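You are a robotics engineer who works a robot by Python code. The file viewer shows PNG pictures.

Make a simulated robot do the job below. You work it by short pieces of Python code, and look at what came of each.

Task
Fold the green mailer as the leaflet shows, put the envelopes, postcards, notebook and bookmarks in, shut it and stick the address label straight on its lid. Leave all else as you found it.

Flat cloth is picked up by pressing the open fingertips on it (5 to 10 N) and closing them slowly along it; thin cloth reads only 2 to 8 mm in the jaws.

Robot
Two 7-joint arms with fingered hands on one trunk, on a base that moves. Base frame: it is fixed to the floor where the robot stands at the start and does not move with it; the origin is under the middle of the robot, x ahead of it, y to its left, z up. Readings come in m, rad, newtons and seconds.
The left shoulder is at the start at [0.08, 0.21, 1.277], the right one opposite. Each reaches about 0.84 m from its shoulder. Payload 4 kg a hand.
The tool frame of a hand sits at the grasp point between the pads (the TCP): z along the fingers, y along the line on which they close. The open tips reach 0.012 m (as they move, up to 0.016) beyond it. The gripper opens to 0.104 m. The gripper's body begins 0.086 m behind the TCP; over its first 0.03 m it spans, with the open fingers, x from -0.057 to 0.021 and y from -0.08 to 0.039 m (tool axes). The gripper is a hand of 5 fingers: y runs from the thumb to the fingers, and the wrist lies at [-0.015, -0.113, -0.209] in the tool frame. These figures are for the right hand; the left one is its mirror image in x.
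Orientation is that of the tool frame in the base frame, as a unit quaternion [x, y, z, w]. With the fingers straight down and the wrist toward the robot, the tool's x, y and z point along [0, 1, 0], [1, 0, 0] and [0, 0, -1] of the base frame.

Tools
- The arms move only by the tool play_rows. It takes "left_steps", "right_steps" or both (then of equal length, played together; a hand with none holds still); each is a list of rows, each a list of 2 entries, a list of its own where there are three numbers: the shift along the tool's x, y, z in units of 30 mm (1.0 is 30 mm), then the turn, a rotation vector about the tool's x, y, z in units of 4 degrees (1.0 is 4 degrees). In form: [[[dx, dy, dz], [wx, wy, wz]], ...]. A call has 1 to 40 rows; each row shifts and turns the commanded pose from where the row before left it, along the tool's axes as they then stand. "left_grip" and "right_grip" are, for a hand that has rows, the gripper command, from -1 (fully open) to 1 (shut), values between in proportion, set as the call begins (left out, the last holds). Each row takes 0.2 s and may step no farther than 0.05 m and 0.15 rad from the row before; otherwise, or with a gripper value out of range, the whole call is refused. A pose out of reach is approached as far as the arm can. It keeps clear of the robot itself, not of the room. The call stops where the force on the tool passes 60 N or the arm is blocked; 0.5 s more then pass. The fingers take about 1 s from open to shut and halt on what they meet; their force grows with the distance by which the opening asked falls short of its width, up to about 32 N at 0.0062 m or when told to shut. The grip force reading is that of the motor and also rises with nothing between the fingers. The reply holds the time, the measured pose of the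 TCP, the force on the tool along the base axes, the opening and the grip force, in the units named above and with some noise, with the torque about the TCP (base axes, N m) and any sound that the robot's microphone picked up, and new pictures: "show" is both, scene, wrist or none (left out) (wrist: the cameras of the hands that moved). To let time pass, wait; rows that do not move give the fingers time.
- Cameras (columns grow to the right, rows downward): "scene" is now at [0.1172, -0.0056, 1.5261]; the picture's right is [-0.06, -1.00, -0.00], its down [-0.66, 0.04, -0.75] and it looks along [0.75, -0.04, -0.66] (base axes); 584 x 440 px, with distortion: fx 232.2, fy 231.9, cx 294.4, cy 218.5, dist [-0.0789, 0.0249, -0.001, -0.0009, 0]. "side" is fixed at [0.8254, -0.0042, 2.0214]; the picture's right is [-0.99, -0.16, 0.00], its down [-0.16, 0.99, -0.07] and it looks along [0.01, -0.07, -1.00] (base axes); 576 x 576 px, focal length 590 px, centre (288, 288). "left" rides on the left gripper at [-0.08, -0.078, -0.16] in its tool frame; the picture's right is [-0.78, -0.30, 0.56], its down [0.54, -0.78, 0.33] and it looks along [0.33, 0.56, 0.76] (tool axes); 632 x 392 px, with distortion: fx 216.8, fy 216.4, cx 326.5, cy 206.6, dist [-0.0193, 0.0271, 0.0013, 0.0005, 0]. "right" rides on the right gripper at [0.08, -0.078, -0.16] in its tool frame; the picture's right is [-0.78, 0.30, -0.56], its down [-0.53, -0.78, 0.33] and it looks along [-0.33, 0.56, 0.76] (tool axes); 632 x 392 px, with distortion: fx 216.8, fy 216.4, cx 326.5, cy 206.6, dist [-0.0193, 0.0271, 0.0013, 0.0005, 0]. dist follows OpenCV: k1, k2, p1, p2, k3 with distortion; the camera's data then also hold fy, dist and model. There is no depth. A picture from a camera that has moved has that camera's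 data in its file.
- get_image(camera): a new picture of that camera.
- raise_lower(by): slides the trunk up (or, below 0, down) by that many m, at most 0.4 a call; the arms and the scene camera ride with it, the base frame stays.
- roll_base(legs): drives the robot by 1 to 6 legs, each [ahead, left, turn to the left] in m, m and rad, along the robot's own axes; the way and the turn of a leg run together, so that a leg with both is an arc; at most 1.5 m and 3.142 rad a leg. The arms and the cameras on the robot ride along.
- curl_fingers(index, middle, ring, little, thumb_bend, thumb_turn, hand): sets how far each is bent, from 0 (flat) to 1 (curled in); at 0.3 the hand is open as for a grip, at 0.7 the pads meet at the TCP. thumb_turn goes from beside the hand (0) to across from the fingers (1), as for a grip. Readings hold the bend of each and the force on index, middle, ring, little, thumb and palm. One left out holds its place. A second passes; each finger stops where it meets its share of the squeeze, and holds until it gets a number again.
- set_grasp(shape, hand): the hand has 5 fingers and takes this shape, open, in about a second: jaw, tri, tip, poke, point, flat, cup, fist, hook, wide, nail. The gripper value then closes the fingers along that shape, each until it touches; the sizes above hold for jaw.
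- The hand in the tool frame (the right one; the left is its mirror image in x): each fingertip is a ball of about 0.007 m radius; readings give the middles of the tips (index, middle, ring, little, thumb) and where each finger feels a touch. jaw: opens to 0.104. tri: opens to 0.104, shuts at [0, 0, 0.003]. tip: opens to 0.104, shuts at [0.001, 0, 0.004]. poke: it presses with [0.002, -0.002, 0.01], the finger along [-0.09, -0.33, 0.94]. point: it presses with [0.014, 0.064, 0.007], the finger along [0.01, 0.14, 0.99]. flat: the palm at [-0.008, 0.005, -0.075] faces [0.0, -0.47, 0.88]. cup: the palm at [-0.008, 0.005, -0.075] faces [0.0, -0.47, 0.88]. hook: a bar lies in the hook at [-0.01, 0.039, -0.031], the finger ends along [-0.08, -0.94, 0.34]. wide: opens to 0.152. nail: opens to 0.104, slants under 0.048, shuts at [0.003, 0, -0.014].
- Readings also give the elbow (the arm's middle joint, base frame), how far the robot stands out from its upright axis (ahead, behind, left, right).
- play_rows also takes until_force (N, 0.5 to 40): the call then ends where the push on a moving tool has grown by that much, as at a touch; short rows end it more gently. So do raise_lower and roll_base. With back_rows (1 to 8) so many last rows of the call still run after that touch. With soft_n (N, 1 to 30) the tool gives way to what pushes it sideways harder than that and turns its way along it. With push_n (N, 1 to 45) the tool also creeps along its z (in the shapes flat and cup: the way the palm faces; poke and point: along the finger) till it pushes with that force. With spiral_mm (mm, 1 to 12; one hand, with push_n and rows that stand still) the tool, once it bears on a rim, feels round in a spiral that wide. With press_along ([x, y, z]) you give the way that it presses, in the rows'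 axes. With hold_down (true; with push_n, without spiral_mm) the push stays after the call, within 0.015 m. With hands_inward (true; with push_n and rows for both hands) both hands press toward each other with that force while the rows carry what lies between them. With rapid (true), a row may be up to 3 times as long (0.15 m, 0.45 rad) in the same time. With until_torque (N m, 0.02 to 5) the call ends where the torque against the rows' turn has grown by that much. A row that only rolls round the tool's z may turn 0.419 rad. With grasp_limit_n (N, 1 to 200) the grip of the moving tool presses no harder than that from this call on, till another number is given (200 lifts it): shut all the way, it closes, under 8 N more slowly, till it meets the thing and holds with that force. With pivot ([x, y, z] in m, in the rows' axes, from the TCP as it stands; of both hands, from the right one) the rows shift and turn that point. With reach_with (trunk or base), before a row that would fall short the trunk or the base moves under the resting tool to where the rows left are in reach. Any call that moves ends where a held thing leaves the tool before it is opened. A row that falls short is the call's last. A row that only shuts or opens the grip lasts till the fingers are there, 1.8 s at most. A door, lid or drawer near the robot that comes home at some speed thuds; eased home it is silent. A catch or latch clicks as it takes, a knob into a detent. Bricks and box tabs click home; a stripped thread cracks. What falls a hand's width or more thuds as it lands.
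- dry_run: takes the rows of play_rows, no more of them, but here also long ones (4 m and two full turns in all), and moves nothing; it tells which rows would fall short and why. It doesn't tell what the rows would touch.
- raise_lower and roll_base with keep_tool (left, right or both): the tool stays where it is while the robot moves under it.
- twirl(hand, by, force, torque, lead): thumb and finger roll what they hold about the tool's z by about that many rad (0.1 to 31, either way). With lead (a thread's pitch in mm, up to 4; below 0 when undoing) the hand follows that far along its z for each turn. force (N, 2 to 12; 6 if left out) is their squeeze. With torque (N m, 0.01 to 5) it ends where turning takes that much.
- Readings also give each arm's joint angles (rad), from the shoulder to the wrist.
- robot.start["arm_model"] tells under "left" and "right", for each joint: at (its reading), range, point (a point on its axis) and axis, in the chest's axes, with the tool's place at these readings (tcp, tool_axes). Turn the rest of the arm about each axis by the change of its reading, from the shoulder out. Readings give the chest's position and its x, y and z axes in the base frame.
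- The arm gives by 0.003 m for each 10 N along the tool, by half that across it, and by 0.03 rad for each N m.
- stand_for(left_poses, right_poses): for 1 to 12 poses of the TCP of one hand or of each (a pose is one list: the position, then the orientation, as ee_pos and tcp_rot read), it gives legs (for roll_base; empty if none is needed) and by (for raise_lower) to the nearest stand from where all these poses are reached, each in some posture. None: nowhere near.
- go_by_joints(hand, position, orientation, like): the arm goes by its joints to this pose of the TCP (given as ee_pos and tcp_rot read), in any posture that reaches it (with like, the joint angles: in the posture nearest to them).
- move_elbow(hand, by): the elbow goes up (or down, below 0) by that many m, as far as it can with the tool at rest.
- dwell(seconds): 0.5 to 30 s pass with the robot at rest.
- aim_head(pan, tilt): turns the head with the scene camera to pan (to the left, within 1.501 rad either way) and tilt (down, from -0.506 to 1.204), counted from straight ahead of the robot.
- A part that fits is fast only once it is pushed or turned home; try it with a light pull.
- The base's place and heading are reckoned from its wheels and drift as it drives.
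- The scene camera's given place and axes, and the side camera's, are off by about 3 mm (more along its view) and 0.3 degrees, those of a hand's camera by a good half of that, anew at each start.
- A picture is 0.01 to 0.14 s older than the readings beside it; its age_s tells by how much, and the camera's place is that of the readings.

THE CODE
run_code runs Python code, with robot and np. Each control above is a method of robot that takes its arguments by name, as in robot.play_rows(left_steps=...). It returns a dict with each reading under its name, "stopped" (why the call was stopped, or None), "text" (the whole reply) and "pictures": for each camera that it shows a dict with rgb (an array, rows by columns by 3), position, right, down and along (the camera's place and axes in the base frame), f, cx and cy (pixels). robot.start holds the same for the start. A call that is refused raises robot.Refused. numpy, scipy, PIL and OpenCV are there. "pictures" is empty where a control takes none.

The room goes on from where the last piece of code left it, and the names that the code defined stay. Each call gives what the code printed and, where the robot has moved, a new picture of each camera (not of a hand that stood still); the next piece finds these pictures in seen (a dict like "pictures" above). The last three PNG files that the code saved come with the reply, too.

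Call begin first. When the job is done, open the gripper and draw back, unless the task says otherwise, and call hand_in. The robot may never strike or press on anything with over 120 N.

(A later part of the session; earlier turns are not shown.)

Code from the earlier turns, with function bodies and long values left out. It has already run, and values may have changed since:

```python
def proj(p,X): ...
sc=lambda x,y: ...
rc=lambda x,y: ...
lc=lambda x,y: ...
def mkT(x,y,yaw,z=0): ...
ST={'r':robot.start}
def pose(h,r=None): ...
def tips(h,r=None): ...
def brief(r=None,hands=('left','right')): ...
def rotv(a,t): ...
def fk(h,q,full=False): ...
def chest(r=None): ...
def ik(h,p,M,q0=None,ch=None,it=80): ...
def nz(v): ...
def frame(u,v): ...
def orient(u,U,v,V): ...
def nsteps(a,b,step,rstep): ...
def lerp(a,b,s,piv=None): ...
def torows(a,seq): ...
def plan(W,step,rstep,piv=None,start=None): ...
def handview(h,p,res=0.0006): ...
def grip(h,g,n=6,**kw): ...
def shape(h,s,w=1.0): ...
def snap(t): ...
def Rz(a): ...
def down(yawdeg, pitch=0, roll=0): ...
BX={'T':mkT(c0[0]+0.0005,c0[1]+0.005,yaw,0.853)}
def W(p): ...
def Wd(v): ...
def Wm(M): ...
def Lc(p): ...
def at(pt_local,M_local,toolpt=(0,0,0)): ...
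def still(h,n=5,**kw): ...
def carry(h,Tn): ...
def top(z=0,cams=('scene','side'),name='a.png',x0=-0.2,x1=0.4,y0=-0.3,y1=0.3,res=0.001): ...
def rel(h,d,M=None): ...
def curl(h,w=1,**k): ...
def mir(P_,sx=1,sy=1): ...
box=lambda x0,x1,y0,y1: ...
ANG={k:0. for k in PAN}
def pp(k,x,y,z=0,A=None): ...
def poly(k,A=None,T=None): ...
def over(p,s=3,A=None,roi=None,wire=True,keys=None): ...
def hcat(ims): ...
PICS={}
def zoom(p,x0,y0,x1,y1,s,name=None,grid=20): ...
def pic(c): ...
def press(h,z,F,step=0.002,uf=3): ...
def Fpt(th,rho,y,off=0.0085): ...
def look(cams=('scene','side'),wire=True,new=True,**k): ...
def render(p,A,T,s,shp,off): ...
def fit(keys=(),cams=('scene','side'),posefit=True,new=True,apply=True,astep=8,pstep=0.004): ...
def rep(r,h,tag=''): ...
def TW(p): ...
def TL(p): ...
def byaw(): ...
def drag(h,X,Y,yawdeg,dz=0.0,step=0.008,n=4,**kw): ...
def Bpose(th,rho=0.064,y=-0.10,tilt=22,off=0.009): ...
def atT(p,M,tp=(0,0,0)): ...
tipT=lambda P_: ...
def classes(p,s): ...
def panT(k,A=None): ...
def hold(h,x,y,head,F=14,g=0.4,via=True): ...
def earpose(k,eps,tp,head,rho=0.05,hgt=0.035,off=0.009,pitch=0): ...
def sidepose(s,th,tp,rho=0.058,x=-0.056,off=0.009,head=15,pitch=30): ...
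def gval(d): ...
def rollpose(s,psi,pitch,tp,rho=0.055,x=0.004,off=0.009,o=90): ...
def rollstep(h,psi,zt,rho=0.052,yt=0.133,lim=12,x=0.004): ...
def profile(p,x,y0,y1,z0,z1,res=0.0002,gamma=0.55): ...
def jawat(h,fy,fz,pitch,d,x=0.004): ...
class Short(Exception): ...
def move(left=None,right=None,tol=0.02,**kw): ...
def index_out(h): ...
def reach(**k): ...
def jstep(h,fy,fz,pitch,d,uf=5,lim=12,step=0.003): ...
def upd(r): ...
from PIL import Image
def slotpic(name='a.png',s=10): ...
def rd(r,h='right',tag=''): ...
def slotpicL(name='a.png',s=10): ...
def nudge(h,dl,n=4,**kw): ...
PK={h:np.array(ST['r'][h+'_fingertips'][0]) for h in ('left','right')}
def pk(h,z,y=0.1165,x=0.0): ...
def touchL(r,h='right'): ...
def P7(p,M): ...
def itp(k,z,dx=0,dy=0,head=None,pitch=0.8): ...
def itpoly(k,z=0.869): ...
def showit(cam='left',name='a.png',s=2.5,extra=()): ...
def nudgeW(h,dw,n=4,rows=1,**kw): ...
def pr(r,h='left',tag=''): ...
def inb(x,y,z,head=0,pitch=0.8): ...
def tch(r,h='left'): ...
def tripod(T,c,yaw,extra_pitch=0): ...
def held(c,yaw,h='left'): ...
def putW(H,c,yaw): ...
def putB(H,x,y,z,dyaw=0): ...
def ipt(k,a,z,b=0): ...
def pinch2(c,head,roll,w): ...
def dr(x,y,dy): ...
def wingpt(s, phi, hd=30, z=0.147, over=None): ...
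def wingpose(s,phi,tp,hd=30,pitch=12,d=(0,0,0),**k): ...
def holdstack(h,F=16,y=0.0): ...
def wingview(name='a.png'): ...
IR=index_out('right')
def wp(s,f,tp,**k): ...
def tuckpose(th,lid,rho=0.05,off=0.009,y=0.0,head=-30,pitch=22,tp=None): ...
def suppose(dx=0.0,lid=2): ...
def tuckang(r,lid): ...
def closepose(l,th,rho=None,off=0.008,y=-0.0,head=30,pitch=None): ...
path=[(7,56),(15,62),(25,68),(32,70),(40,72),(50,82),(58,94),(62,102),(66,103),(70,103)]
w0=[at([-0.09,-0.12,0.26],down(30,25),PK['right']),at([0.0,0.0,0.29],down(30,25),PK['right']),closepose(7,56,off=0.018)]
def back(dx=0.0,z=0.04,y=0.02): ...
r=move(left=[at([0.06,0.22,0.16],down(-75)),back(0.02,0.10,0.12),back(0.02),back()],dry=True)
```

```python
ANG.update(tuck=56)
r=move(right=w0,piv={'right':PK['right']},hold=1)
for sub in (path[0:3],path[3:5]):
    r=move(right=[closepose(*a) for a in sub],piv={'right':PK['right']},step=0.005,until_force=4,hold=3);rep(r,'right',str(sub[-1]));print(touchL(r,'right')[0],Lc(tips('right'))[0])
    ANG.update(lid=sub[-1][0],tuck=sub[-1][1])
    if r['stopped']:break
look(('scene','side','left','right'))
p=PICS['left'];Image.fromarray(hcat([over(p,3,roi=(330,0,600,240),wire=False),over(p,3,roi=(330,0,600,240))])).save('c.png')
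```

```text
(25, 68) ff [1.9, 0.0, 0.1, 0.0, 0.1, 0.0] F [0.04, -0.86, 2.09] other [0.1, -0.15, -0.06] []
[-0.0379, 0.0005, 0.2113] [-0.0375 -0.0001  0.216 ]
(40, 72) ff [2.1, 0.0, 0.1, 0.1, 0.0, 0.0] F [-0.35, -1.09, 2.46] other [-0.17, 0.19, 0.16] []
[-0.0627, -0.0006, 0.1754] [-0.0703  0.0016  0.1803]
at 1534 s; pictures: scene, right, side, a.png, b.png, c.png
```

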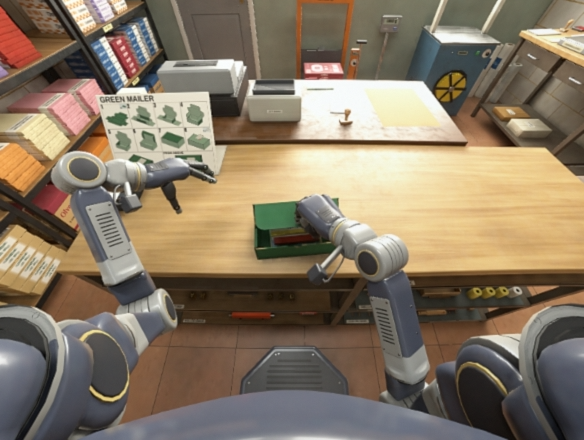

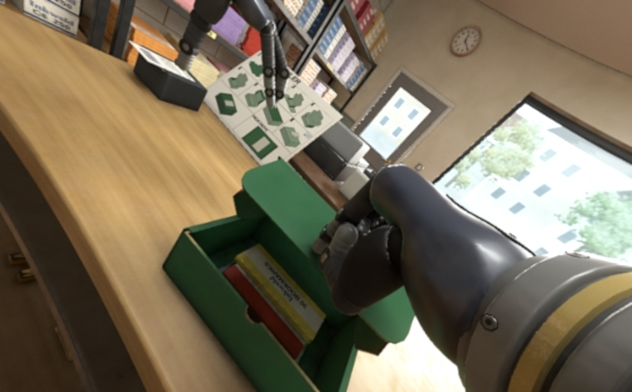

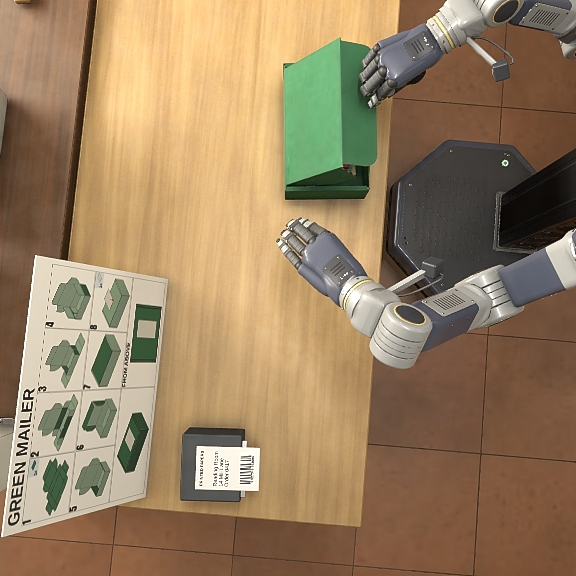

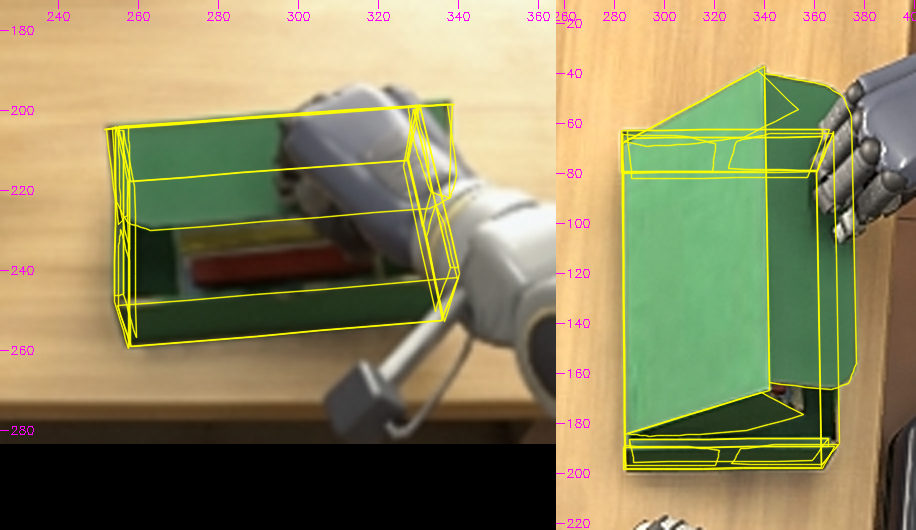

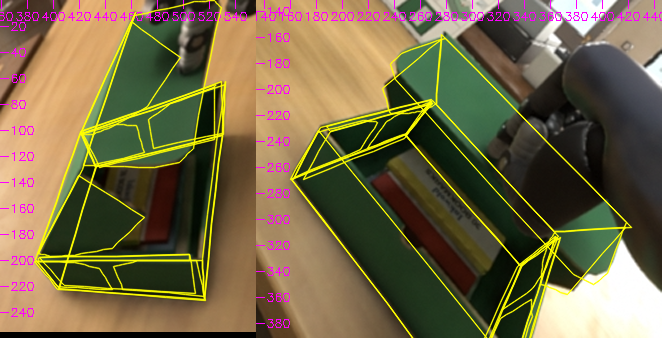

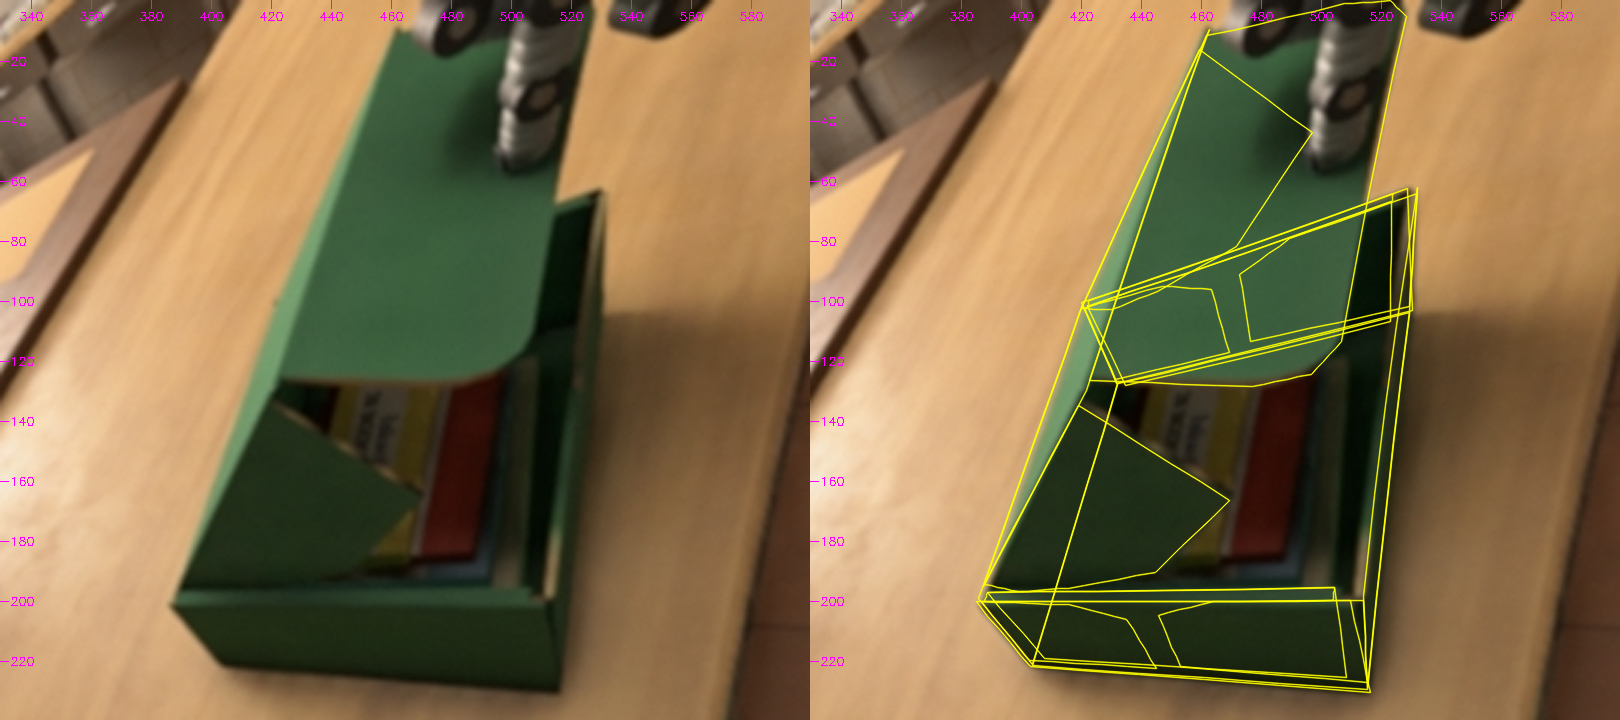

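```python
r=move(right=[closepose(45,74),closepose(50,77)],piv={'right':PK['right']},step=0.004,until_force=3,hold=3);rep(r,'right');print(touchL(r,'right')[0],Lc(tips('right'))[0])
ANG.update(lid=50,tuck=76)
look(('scene','side'))
p=pic('left');Image.fromarray(hcat([over(p,3,roi=(330,0,600,240),wire=False),over(p,3,roi=(330,0,600,240))])).save('c.png')
p=pic('right');q=dict(p);q['rgb']=(255*(p['rgb']/255.)**0.6).astype(np.uint8);Image.fromarray(hcat([over(q,2.8,roi=(130,130,430,392),wire=False),over(q,2.8,roi=(130,130,430,392))])).save('b.png')
```

```text
ff [2.7, 0.1, 0.1, 0.0, 0.1, 0.0] F [-1.59, -0.54, 2.01] other [0.18, 0.14, -0.01] []
[-0.0819, -0.005, 0.1405] [-0.0881 -0.0032  0.1455]
at 1540 s; pictures: scene, right, side, a.png, c.png, b.png
```

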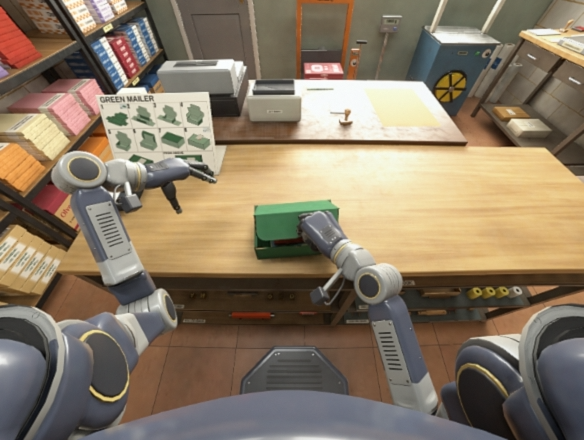

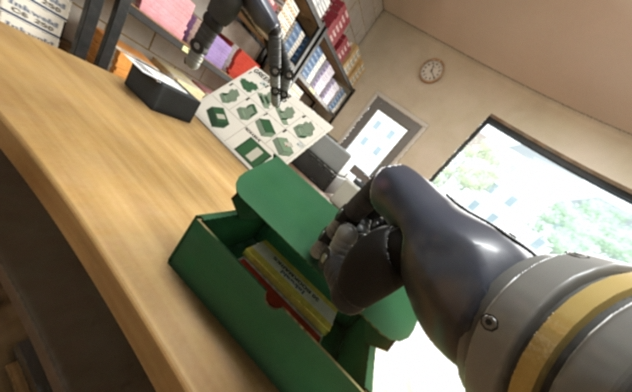

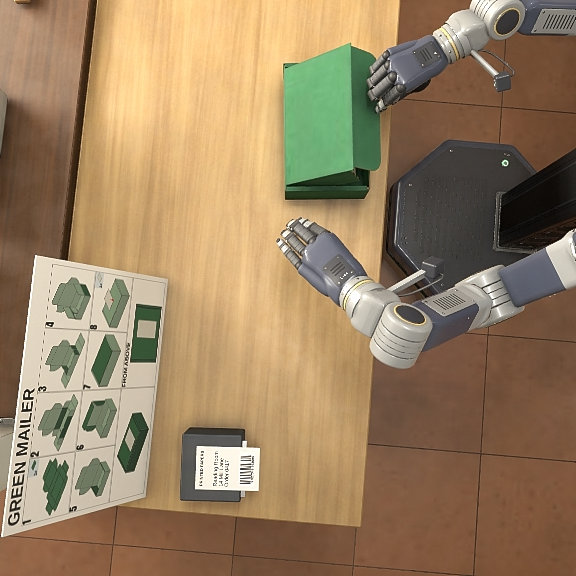

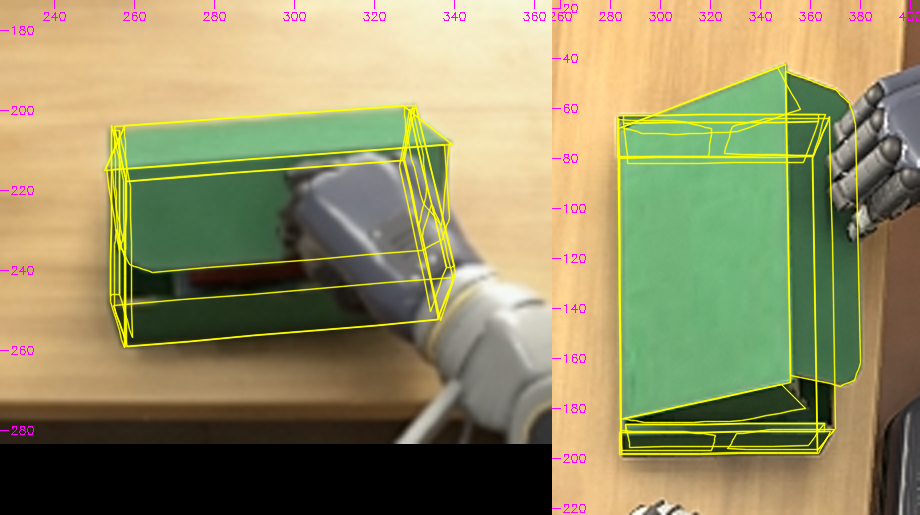

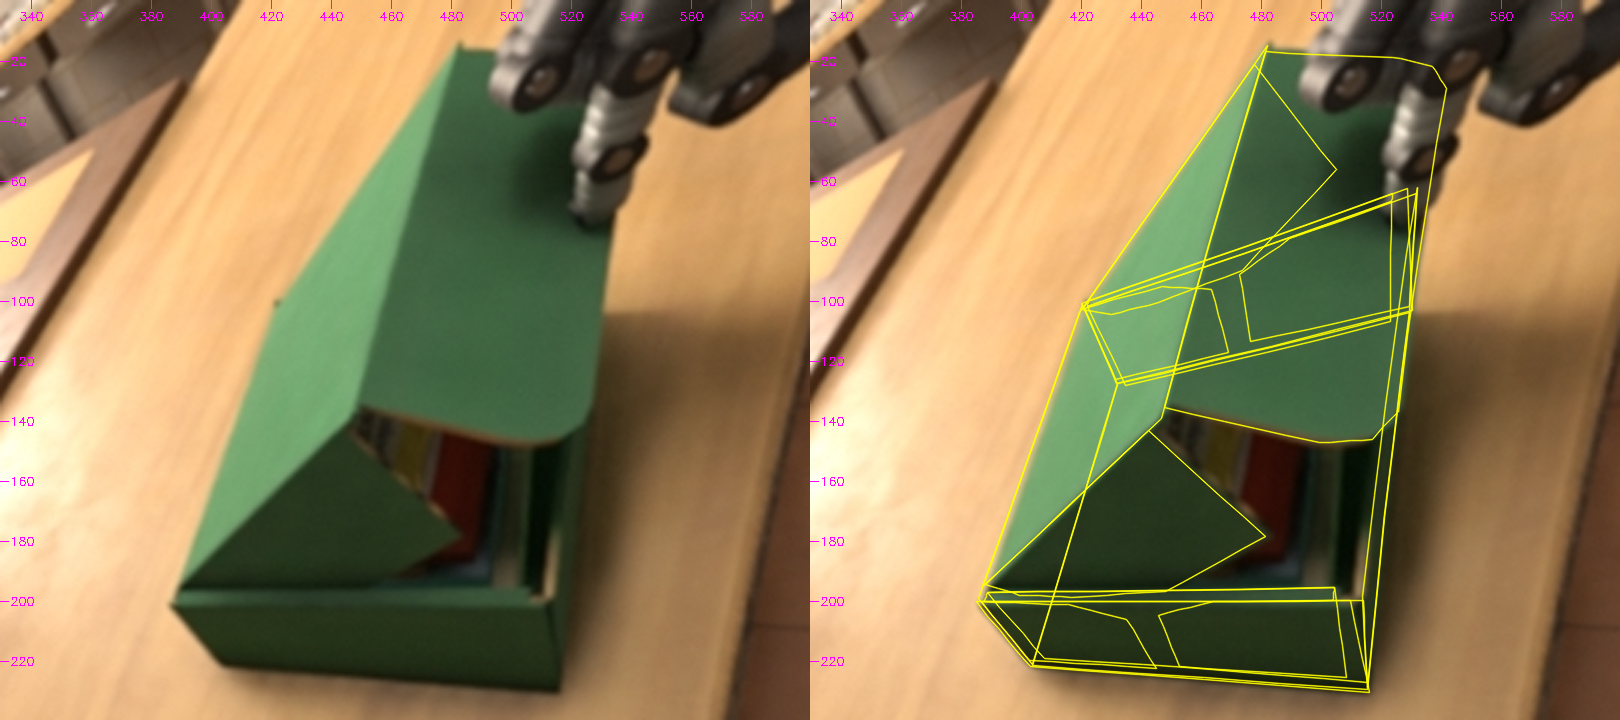

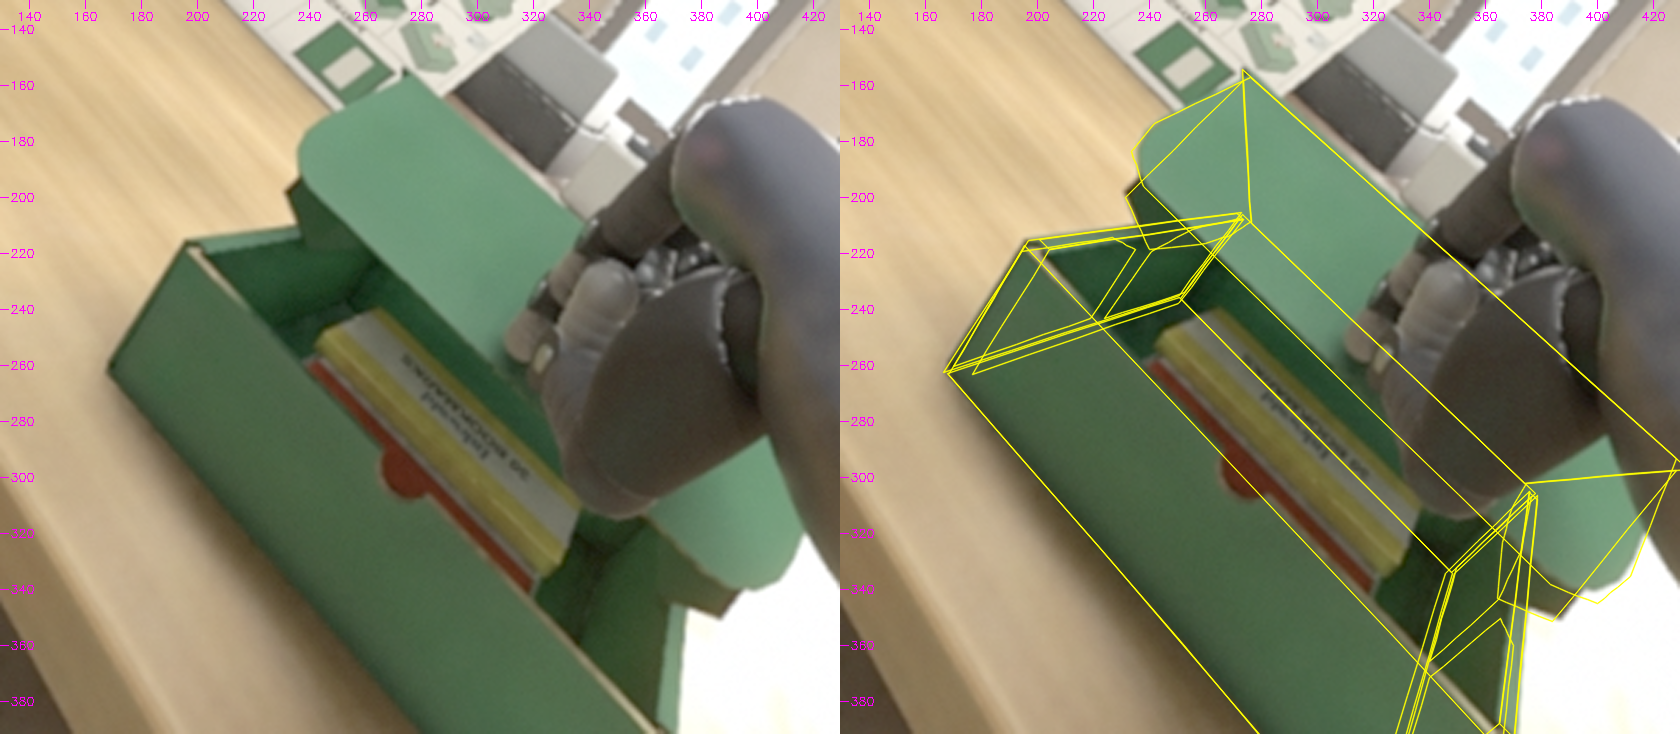

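```python
r=move(left=[at([0.07,0.22,0.16],down(-78)),back(0.025,0.10,0.13),back(0.02,0.05,0.035)],step=0.018,hold=2,until_force=4)
r=move(left=back(0.002,0.05,0.035),step=0.002,until_force=1.2,hold=3);rep(r,'left');print(Lc(tips('left')),touchL(r,'left'))
fit((),posefit=True,pstep=0.002)
look(('scene','side','left','right'))
```

```text
ff [1.1, 0.0, 0.0, 0.0, 0.1, 0.0] F [0.97, 0.64, 0.17] other [-1.5, 0.0, 1.43] []
[[ 0.0887 -0.0253  0.0456]
 [ 0.1059 -0.0255  0.0456]
 [ 0.1213 -0.0253  0.0507]
 [ 0.136  -0.0229  0.0701]
 [ 0.0942  0.0931  0.0471]] [[0.0781, -0.0162, 0.071], None, None, None, None]
fit d [-0.0016  0.0023] yaw 9.72 {} cost 8447
at 1558 s; pictures: scene, left, side, a.png, b.png
```

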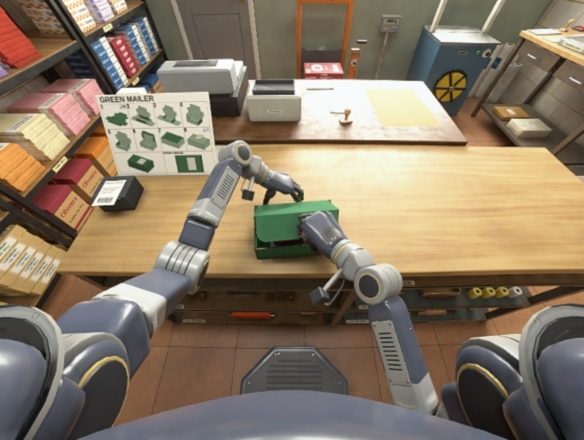

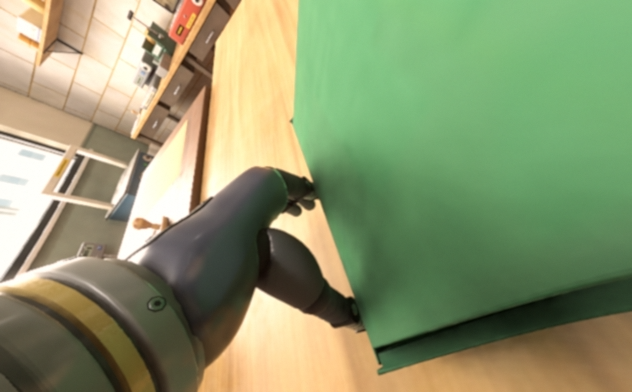

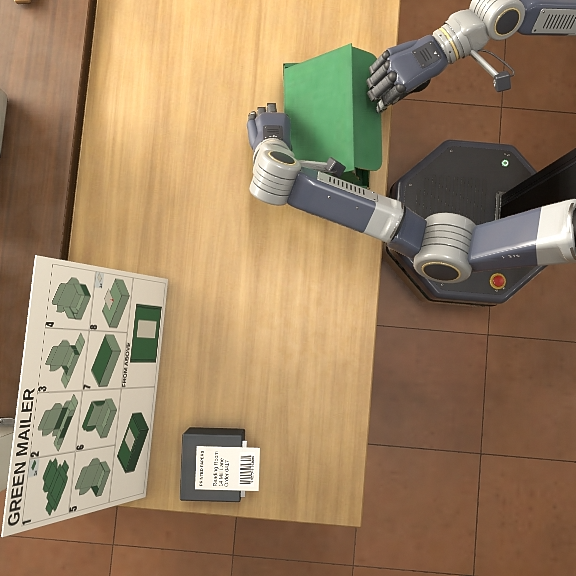

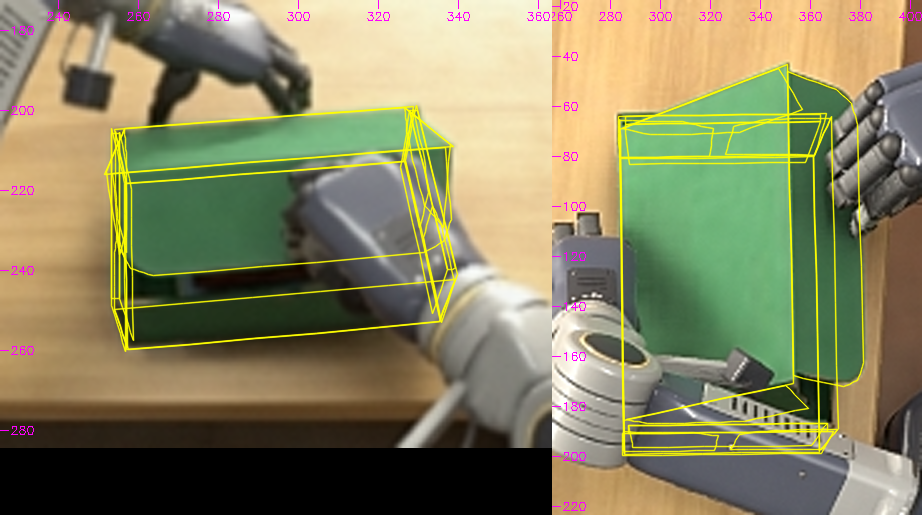

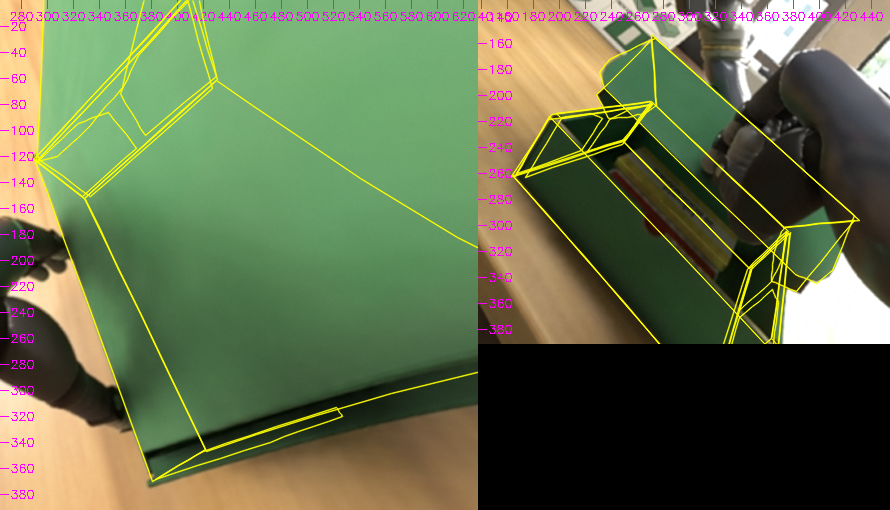

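```python
from scipy import ndimage
T=BX['T'].copy();T[:3,3]+=np.array([0.0013,-0.002,0]);BX['T']=mkT(T[0,3],T[1,3],np.radians(9.5),0.862)
def samp(p,pts):
    u=proj(p,pts);g=p['rgb'].astype(float)[...,1];return ndimage.map_coordinates(g,[u[:,1],u[:,0]],order=1)
def lidest(l0,cam='scene',ys=np.linspace(0.03,0.10,15)):
    p=pic(cam);best=[]
    for l in np.arange(l0-8,l0+8,0.25):
        a=np.array([W(pp('lid',0.304,y,-0.001,{'lid':l-1})) for y in ys]);b=np.array([W(pp('lid',0.304,y,-0.001,{'lid':l+1})) for y in ys])
        best.append((np.mean(samp(p,a)-samp(p,b)),l))
    return max(best)[1],round(max(best)[0],1)
def state(l):
    t=Lc(tips('right'))[0];Hh=pp('lid',0.304,0,0,{'lid':l});v=t-Hh;rr=np.hypot(v[0],v[2])
    th=np.degrees(np.arctan2(-v[0],v[2])+np.arcsin(0.008/rr))%360-l
    return round(th,1),round(np.sqrt(rr**2-0.008**2),4),pp('tuck',0.371,0,0,{'lid':l,'tuck':th})
l,_=lidest(50);print(l,_,state(l))
r=move(right=[closepose(53,84,rho=0.051),closepose(56,92,rho=0.0495)],piv={'right':PK['right']},step=0.003,until_force=5,hold=3);rep(r,'right');print(touchL(r,'right')[0],Lc(tips('right'))[0],r['left_finger forces'])
l,_=lidest(55);print(l,_,state(l));ANG.update(lid=l,tuck=state(l)[0])
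def closeview():
    look(('scene','side'))
    p=pic('right');q=dict(p);q['rgb']=(255*(p['rgb']/255.)**0.6).astype(np.uint8);Image.fromarray(hcat([over(q,2.8,roi=(130,130,430,392),wire=False),over(q,2.8,roi=(130,130,430,392),keys=('F','tuck','lid'))])).save('b.png')
closeview()
```

```text
50.75 45.5 (np.float64(74.6), np.float64(0.0552), array([-0.0943,  0.    ,  0.1314]))
 ff [3.1, 0.0, 0.1, 0.0, 0.0, 0.0] F [-2.56, -0.59, 2.02] other [1.38, -0.07, 0.38] []
[-0.0812, -0.0048, 0.1127] [-0.0897 -0.002   0.1162] [1.3, 0.1, 0.0, 0.1, 0.0, 0.0]
57.5 55.7 (np.float64(85.7), np.float64(0.0553), array([-0.0904,  0.    ,  0.102 ]))
at 1563 s; pictures: scene, right, side, a.png, b.png
```

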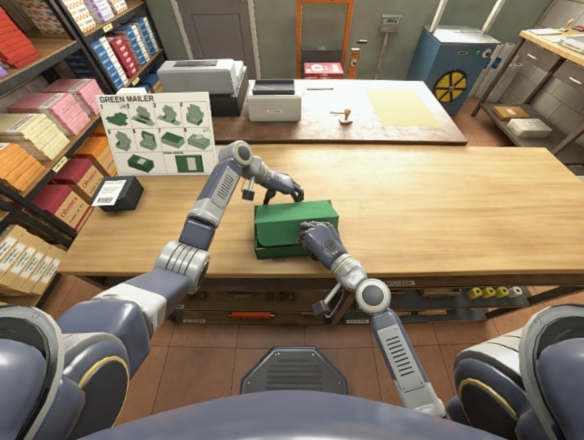

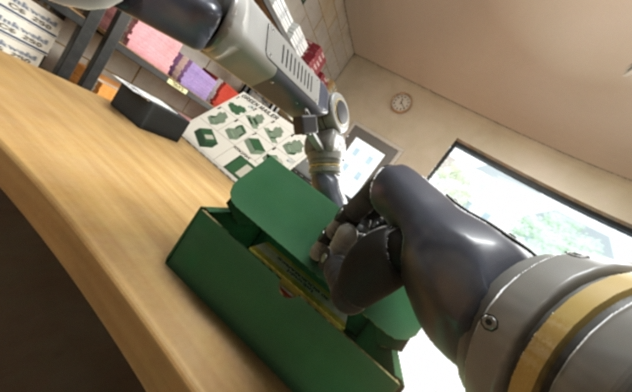

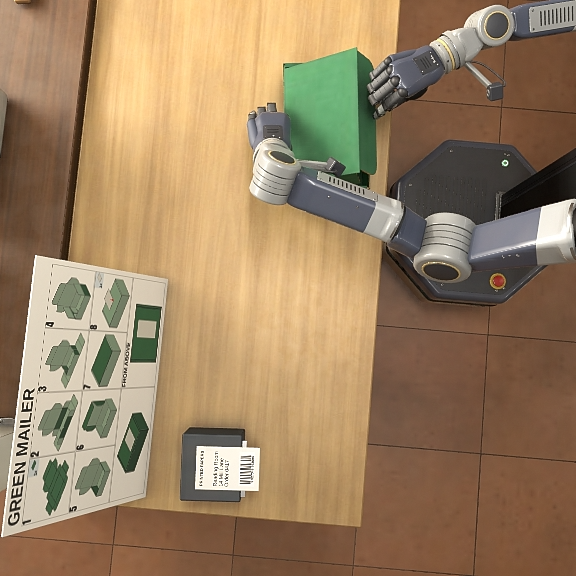

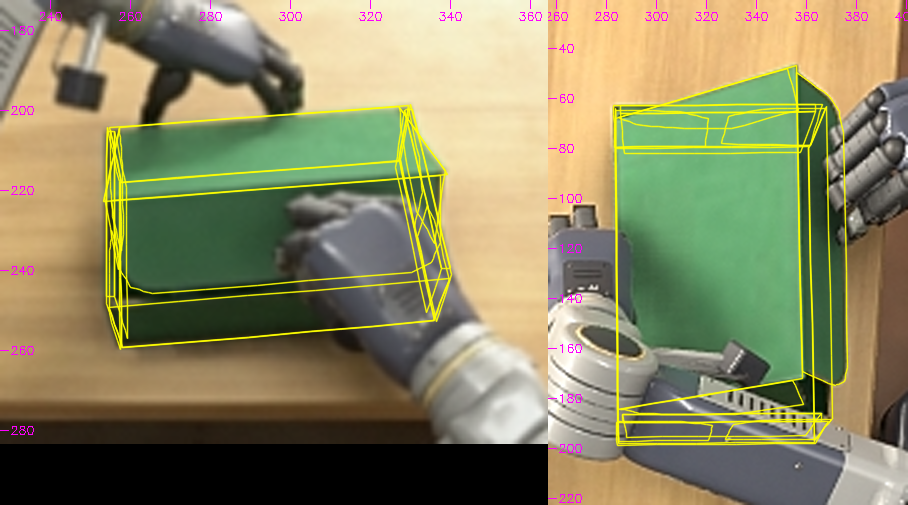

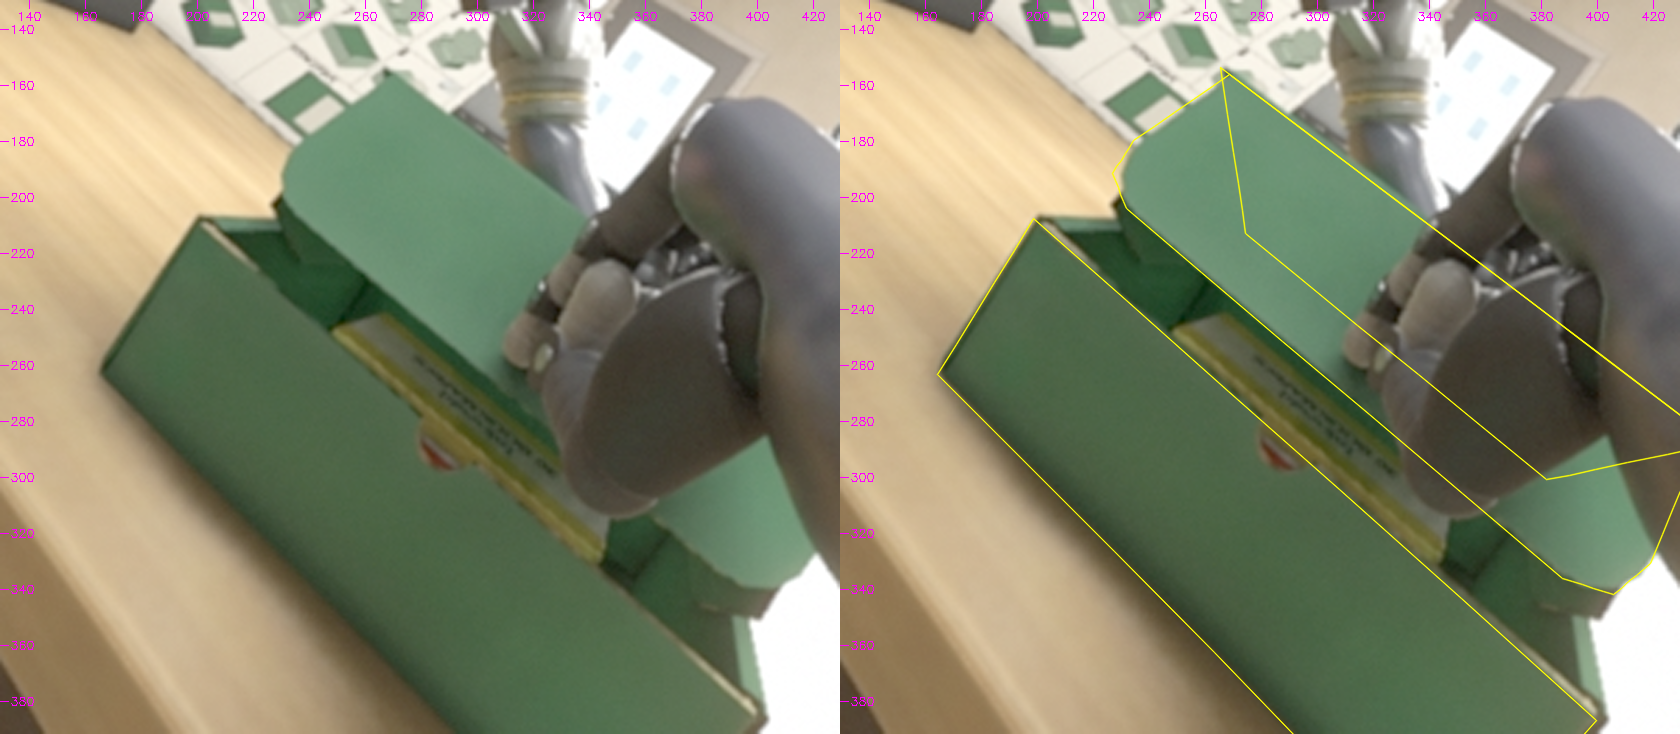

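```python
def goto_tip(l,th,rho,h='right',n=3,extra=(0,0,0),**kw):
    tgt=pp('tuck',0.304+rho,0,-0.008,{'tuck':th,'lid':l});cur=Lc(tips(h))[0];d=tgt-cur+np.array(extra);d[1]=0
    k=max(1,int(np.ceil(np.linalg.norm(d)/0.003)))
    return nudgeW(h,Wd(d),n=n,rows=k,**kw)
r=goto_tip(59,96,0.055,extra=(0.001,0,0),until_force=4);rep(r,'right');print(touchL(r,'right')[0],Lc(tips('right'))[0],r['left_finger forces'])
l,_=lidest(59);s_=state(l);print(l,_,s_)
if s_[1]<0.059:
    r=goto_tip(61.5,101,s_[1],until_force=4);rep(r,'right');print(touchL(r,'right')[0],Lc(tips('right'))[0],r['left_finger forces'])
    l,_=lidest(61);s_=state(l);print(l,_,s_)
ANG.update(lid=l,tuck=s_[0])
closeview()
```

```text
ff [2.2, 0.0, 0.1, 0.0, 0.0, 0.1] F [-2.35, 0.53, 1.28] other [1.3, 0.01, 0.13] []
[-0.0745, -0.0045, 0.102] [-0.0818 -0.0025  0.1078] [1.2, 0.0, 0.0, 0.1, 0.0, 0.1]
59.75 63.3 (np.float64(95.5), np.float64(0.0508), array([-0.0813,  0.    ,  0.0897]))
 ff [2.8, 0.0, 0.3, 0.0, 0.1, 0.1] F [-2.98, -0.08, 1.55] other [1.86, 0.57, 0.08] []
[-0.0707, -0.0036, 0.096] [-0.0777 -0.002   0.1009] [1.3, 0.0, 0.0, 0.0, 0.1, 0.1]
61.0 66.0 (np.float64(101.9), np.float64(0.0515), array([-0.0747,  0.    ,  0.0837]))
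at 1570 s; pictures: scene, right, side, a.png, b.png
```

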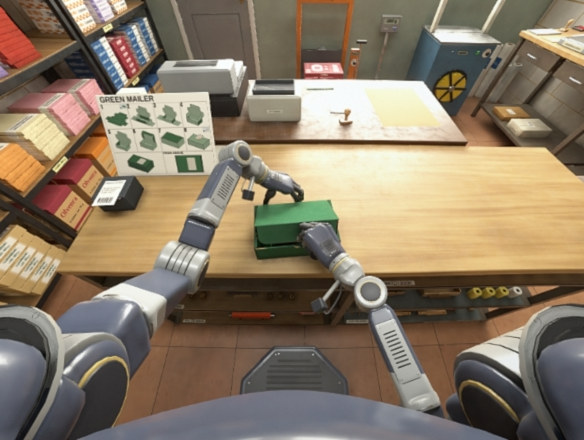

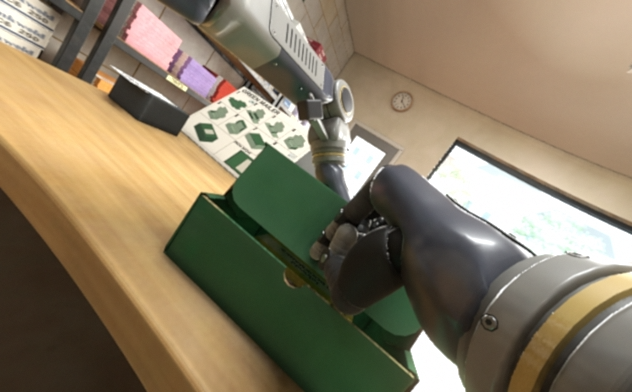

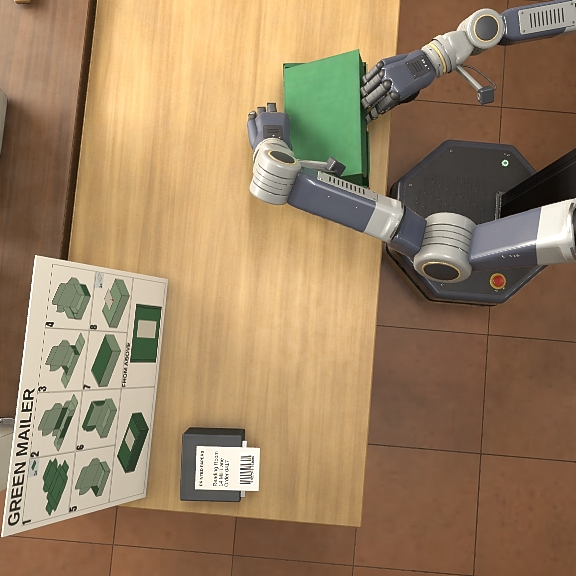

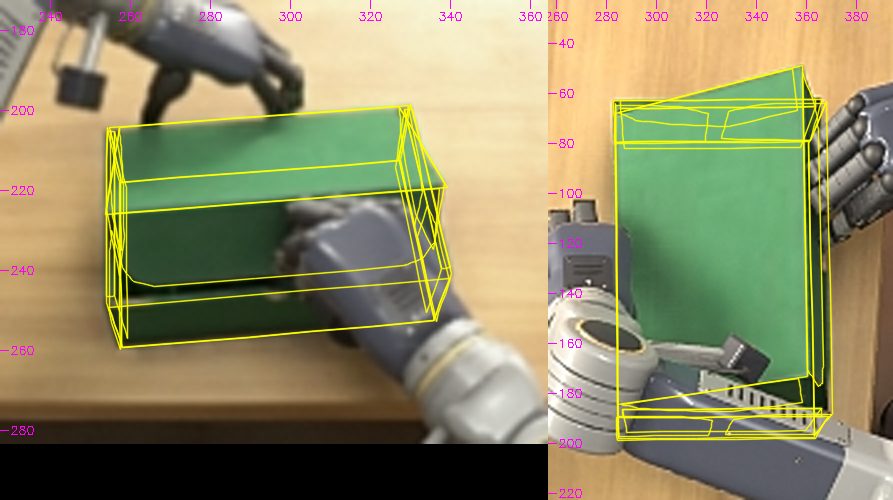

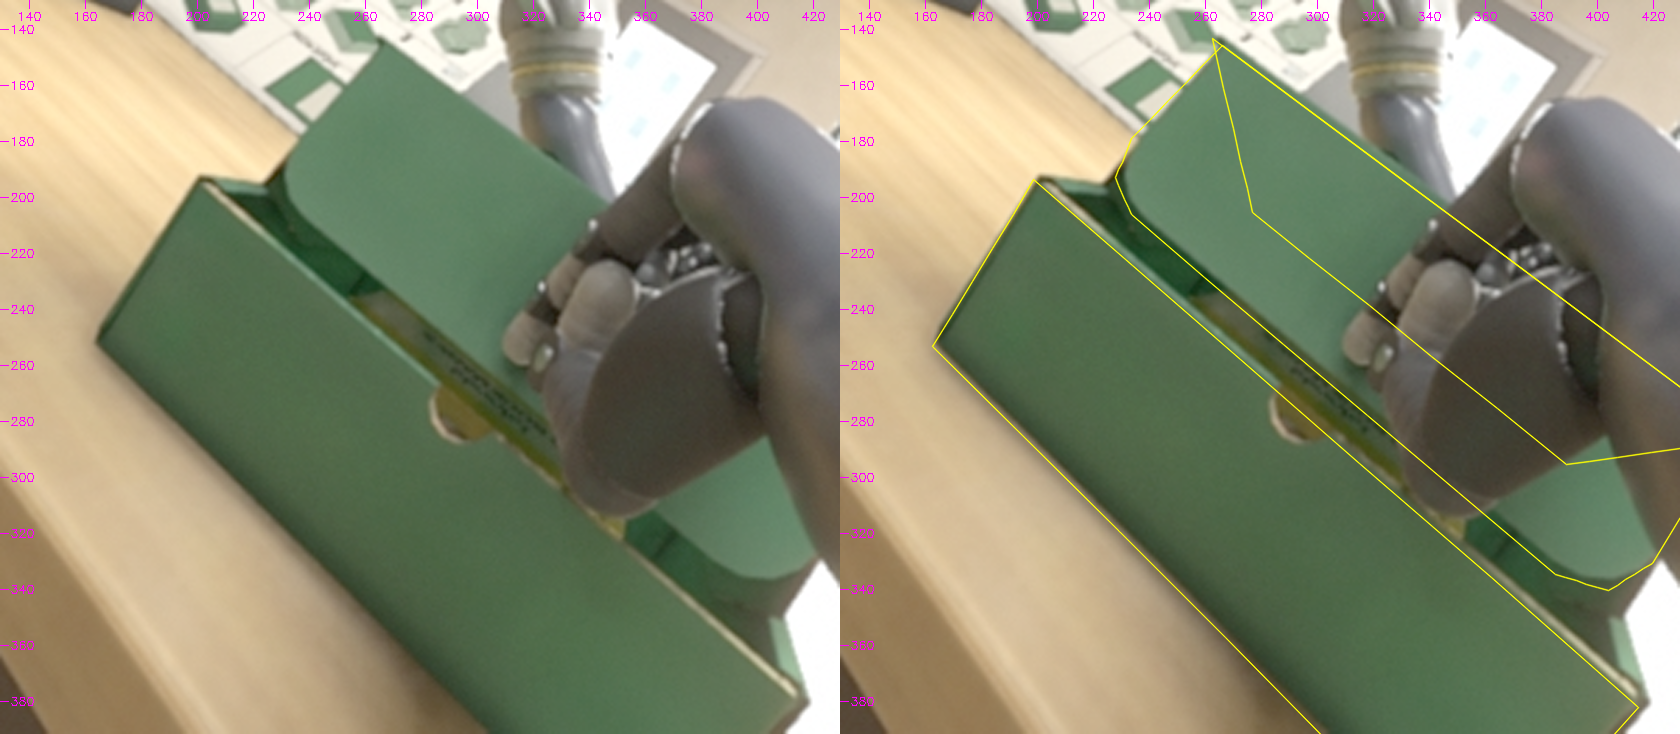

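```python
l,c=lidest(61);print(l,c,state(l));print(Lc(tips('right'))[0]);print(ANG)
closeview();brief()
```

```text
60.75 66.5 (np.float64(102.0), np.float64(0.0521), array([-0.0745,  0.    ,  0.0843]))
[-0.0777 -0.002   0.1009]
{'base': 0, 'F': 86.625, 'B': 90, 'lid': np.float64(61.0), 'tuck': np.float64(101.9), 'eFL': 90, 'eBL': 90, 'wL': 90, 'oL': 90, 'sL': 90, 'iL': 90, 'eFR': 90, 'eBR': 90, 'wR': 90, 'oR': 90, 'sR': 90, 'iR': 90}
t 1568.5 stopped: None base [0.3152, -0.4266, 0.065] chest z 1.2775
  left pos [0.9021, -0.3478, 0.9109] F [0.5, 1.3, -0.1] ff [1.3, 0.0, 0.0, 0.0, 0.1, 0.1] w 0.0946 q [0.058, 0.866, -0.405, 0.869, 0.894, -1.401, -1.265]
  right pos [0.744, -0.411, 0.9676] F [-3.1, -0.3, 1.6] ff [2.8, 0.0, 0.3, 0.0, 0.1, 0.1] w 0.0002 q [-0.278, -0.347, 0.0, 1.929, 1.306, -0.361, -1.318]
  >> left_mean force: [1.86, 0.57, 0.08]
  >> left_touch: [[-0.0139, 0.0456, -0.0242], -, -, -, -]
  >> right_mean force: [-2.98, -0.08, 1.55]
  >> right_touch: [[-0.001, -0.007, 0.0066], -, [-0.0337, 0.0284, -0.0284], -, -]
  >> right joints allow a turn about the tool's z of: [0.524, -5.236]
at 1573 s; pictures: a.png, b.png
```

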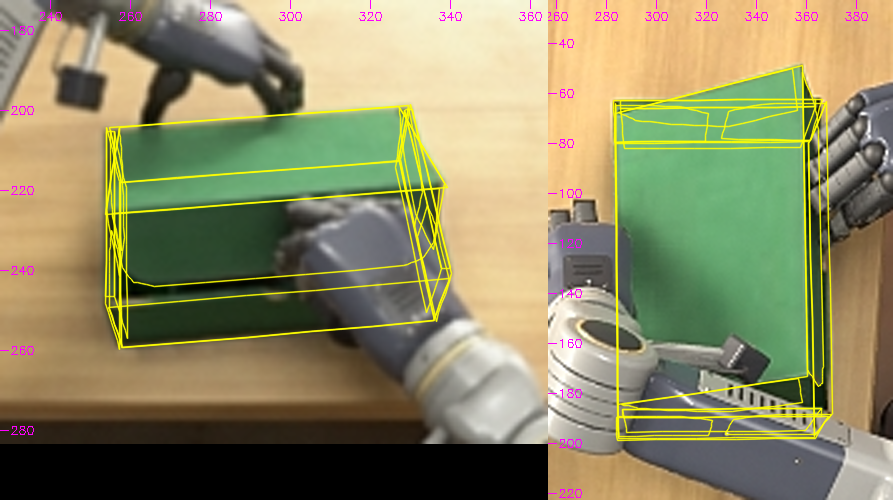

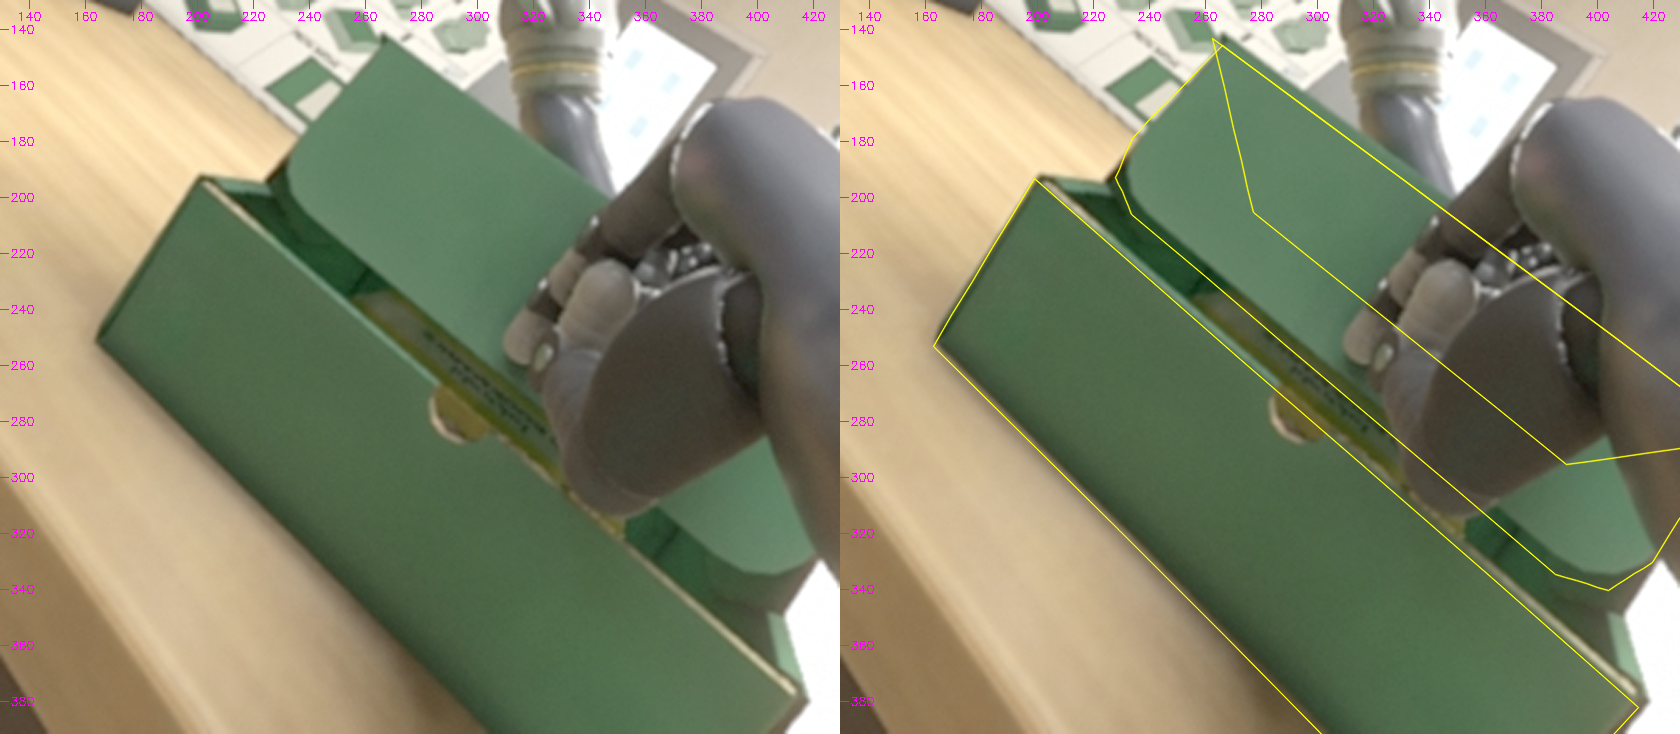

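```python
r=goto_tip(65,102,0.051,until_force=4);print(r['stopped']);l,c=lidest(64);print(l,c,state(l));print(Lc(tips('right')).round(4))
ANG['lid']=l;ANG['tuck']=state(l)[0]
closeview();brief();print(touchL(r,'right'))
```

```text
stopped in row 5 (right hand): the force on the tool changed by as much as was asked; the commanded pose now lies on the row's line, as far along as the tool got
60.5 68.3 (np.float64(104.8), np.float64(0.0592), array([-0.0713,  0.    ,  0.084 ]))
[[-0.077  -0.0015  0.0936]
 [-0.0997 -0.0295  0.1266]
 [-0.0987 -0.0469  0.1293]
 [-0.0975 -0.0612  0.1339]
 [-0.1023 -0.0138  0.1231]]
t 1576.9 stopped: stopped in row 5 (right hand): the force on the tool changed by as much as was asked; the commanded pose now lies on the row's line, as far along as the tool got base [0.3153, -0.4266, 0.065] chest z 1.2774
  left pos [0.9024, -0.3477, 0.9109] F [2.1, 0.5, -0.7] ff [2.2, 0.1, 0.0, 0.0, 0.1, 0.1] w 0.0946 q [0.058, 0.866, -0.405, 0.869, 0.894, -1.401, -1.264]
  right pos [0.7436, -0.4108, 0.9605] F [-0.8, -0.9, 0.9] ff [2.1, 0.0, 0.0, 0.1, 0.1, 0.0] w 0.0002 q [-0.288, -0.356, 0.002, 1.902, 1.4, -0.342, -1.421]
  >> left_touch: [[-0.0143, 0.0472, -0.0239], -, -, -, -]
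  >> right_touch: [[-0.0019, -0.0058, 0.0074], -, -, -, -]
  >> right joints allow a turn about the tool's z of: [0.524, -5.236]
  >> stopped in row 5 (right hand): the force on the tool changed by as much as was asked; the commanded pose now lies on the row's line, as far along as the tool got
[[-0.0693, -0.0035, 0.0892], None, None, None, None]
at 1578 s; pictures: scene, right, side, a.png, b.png
```

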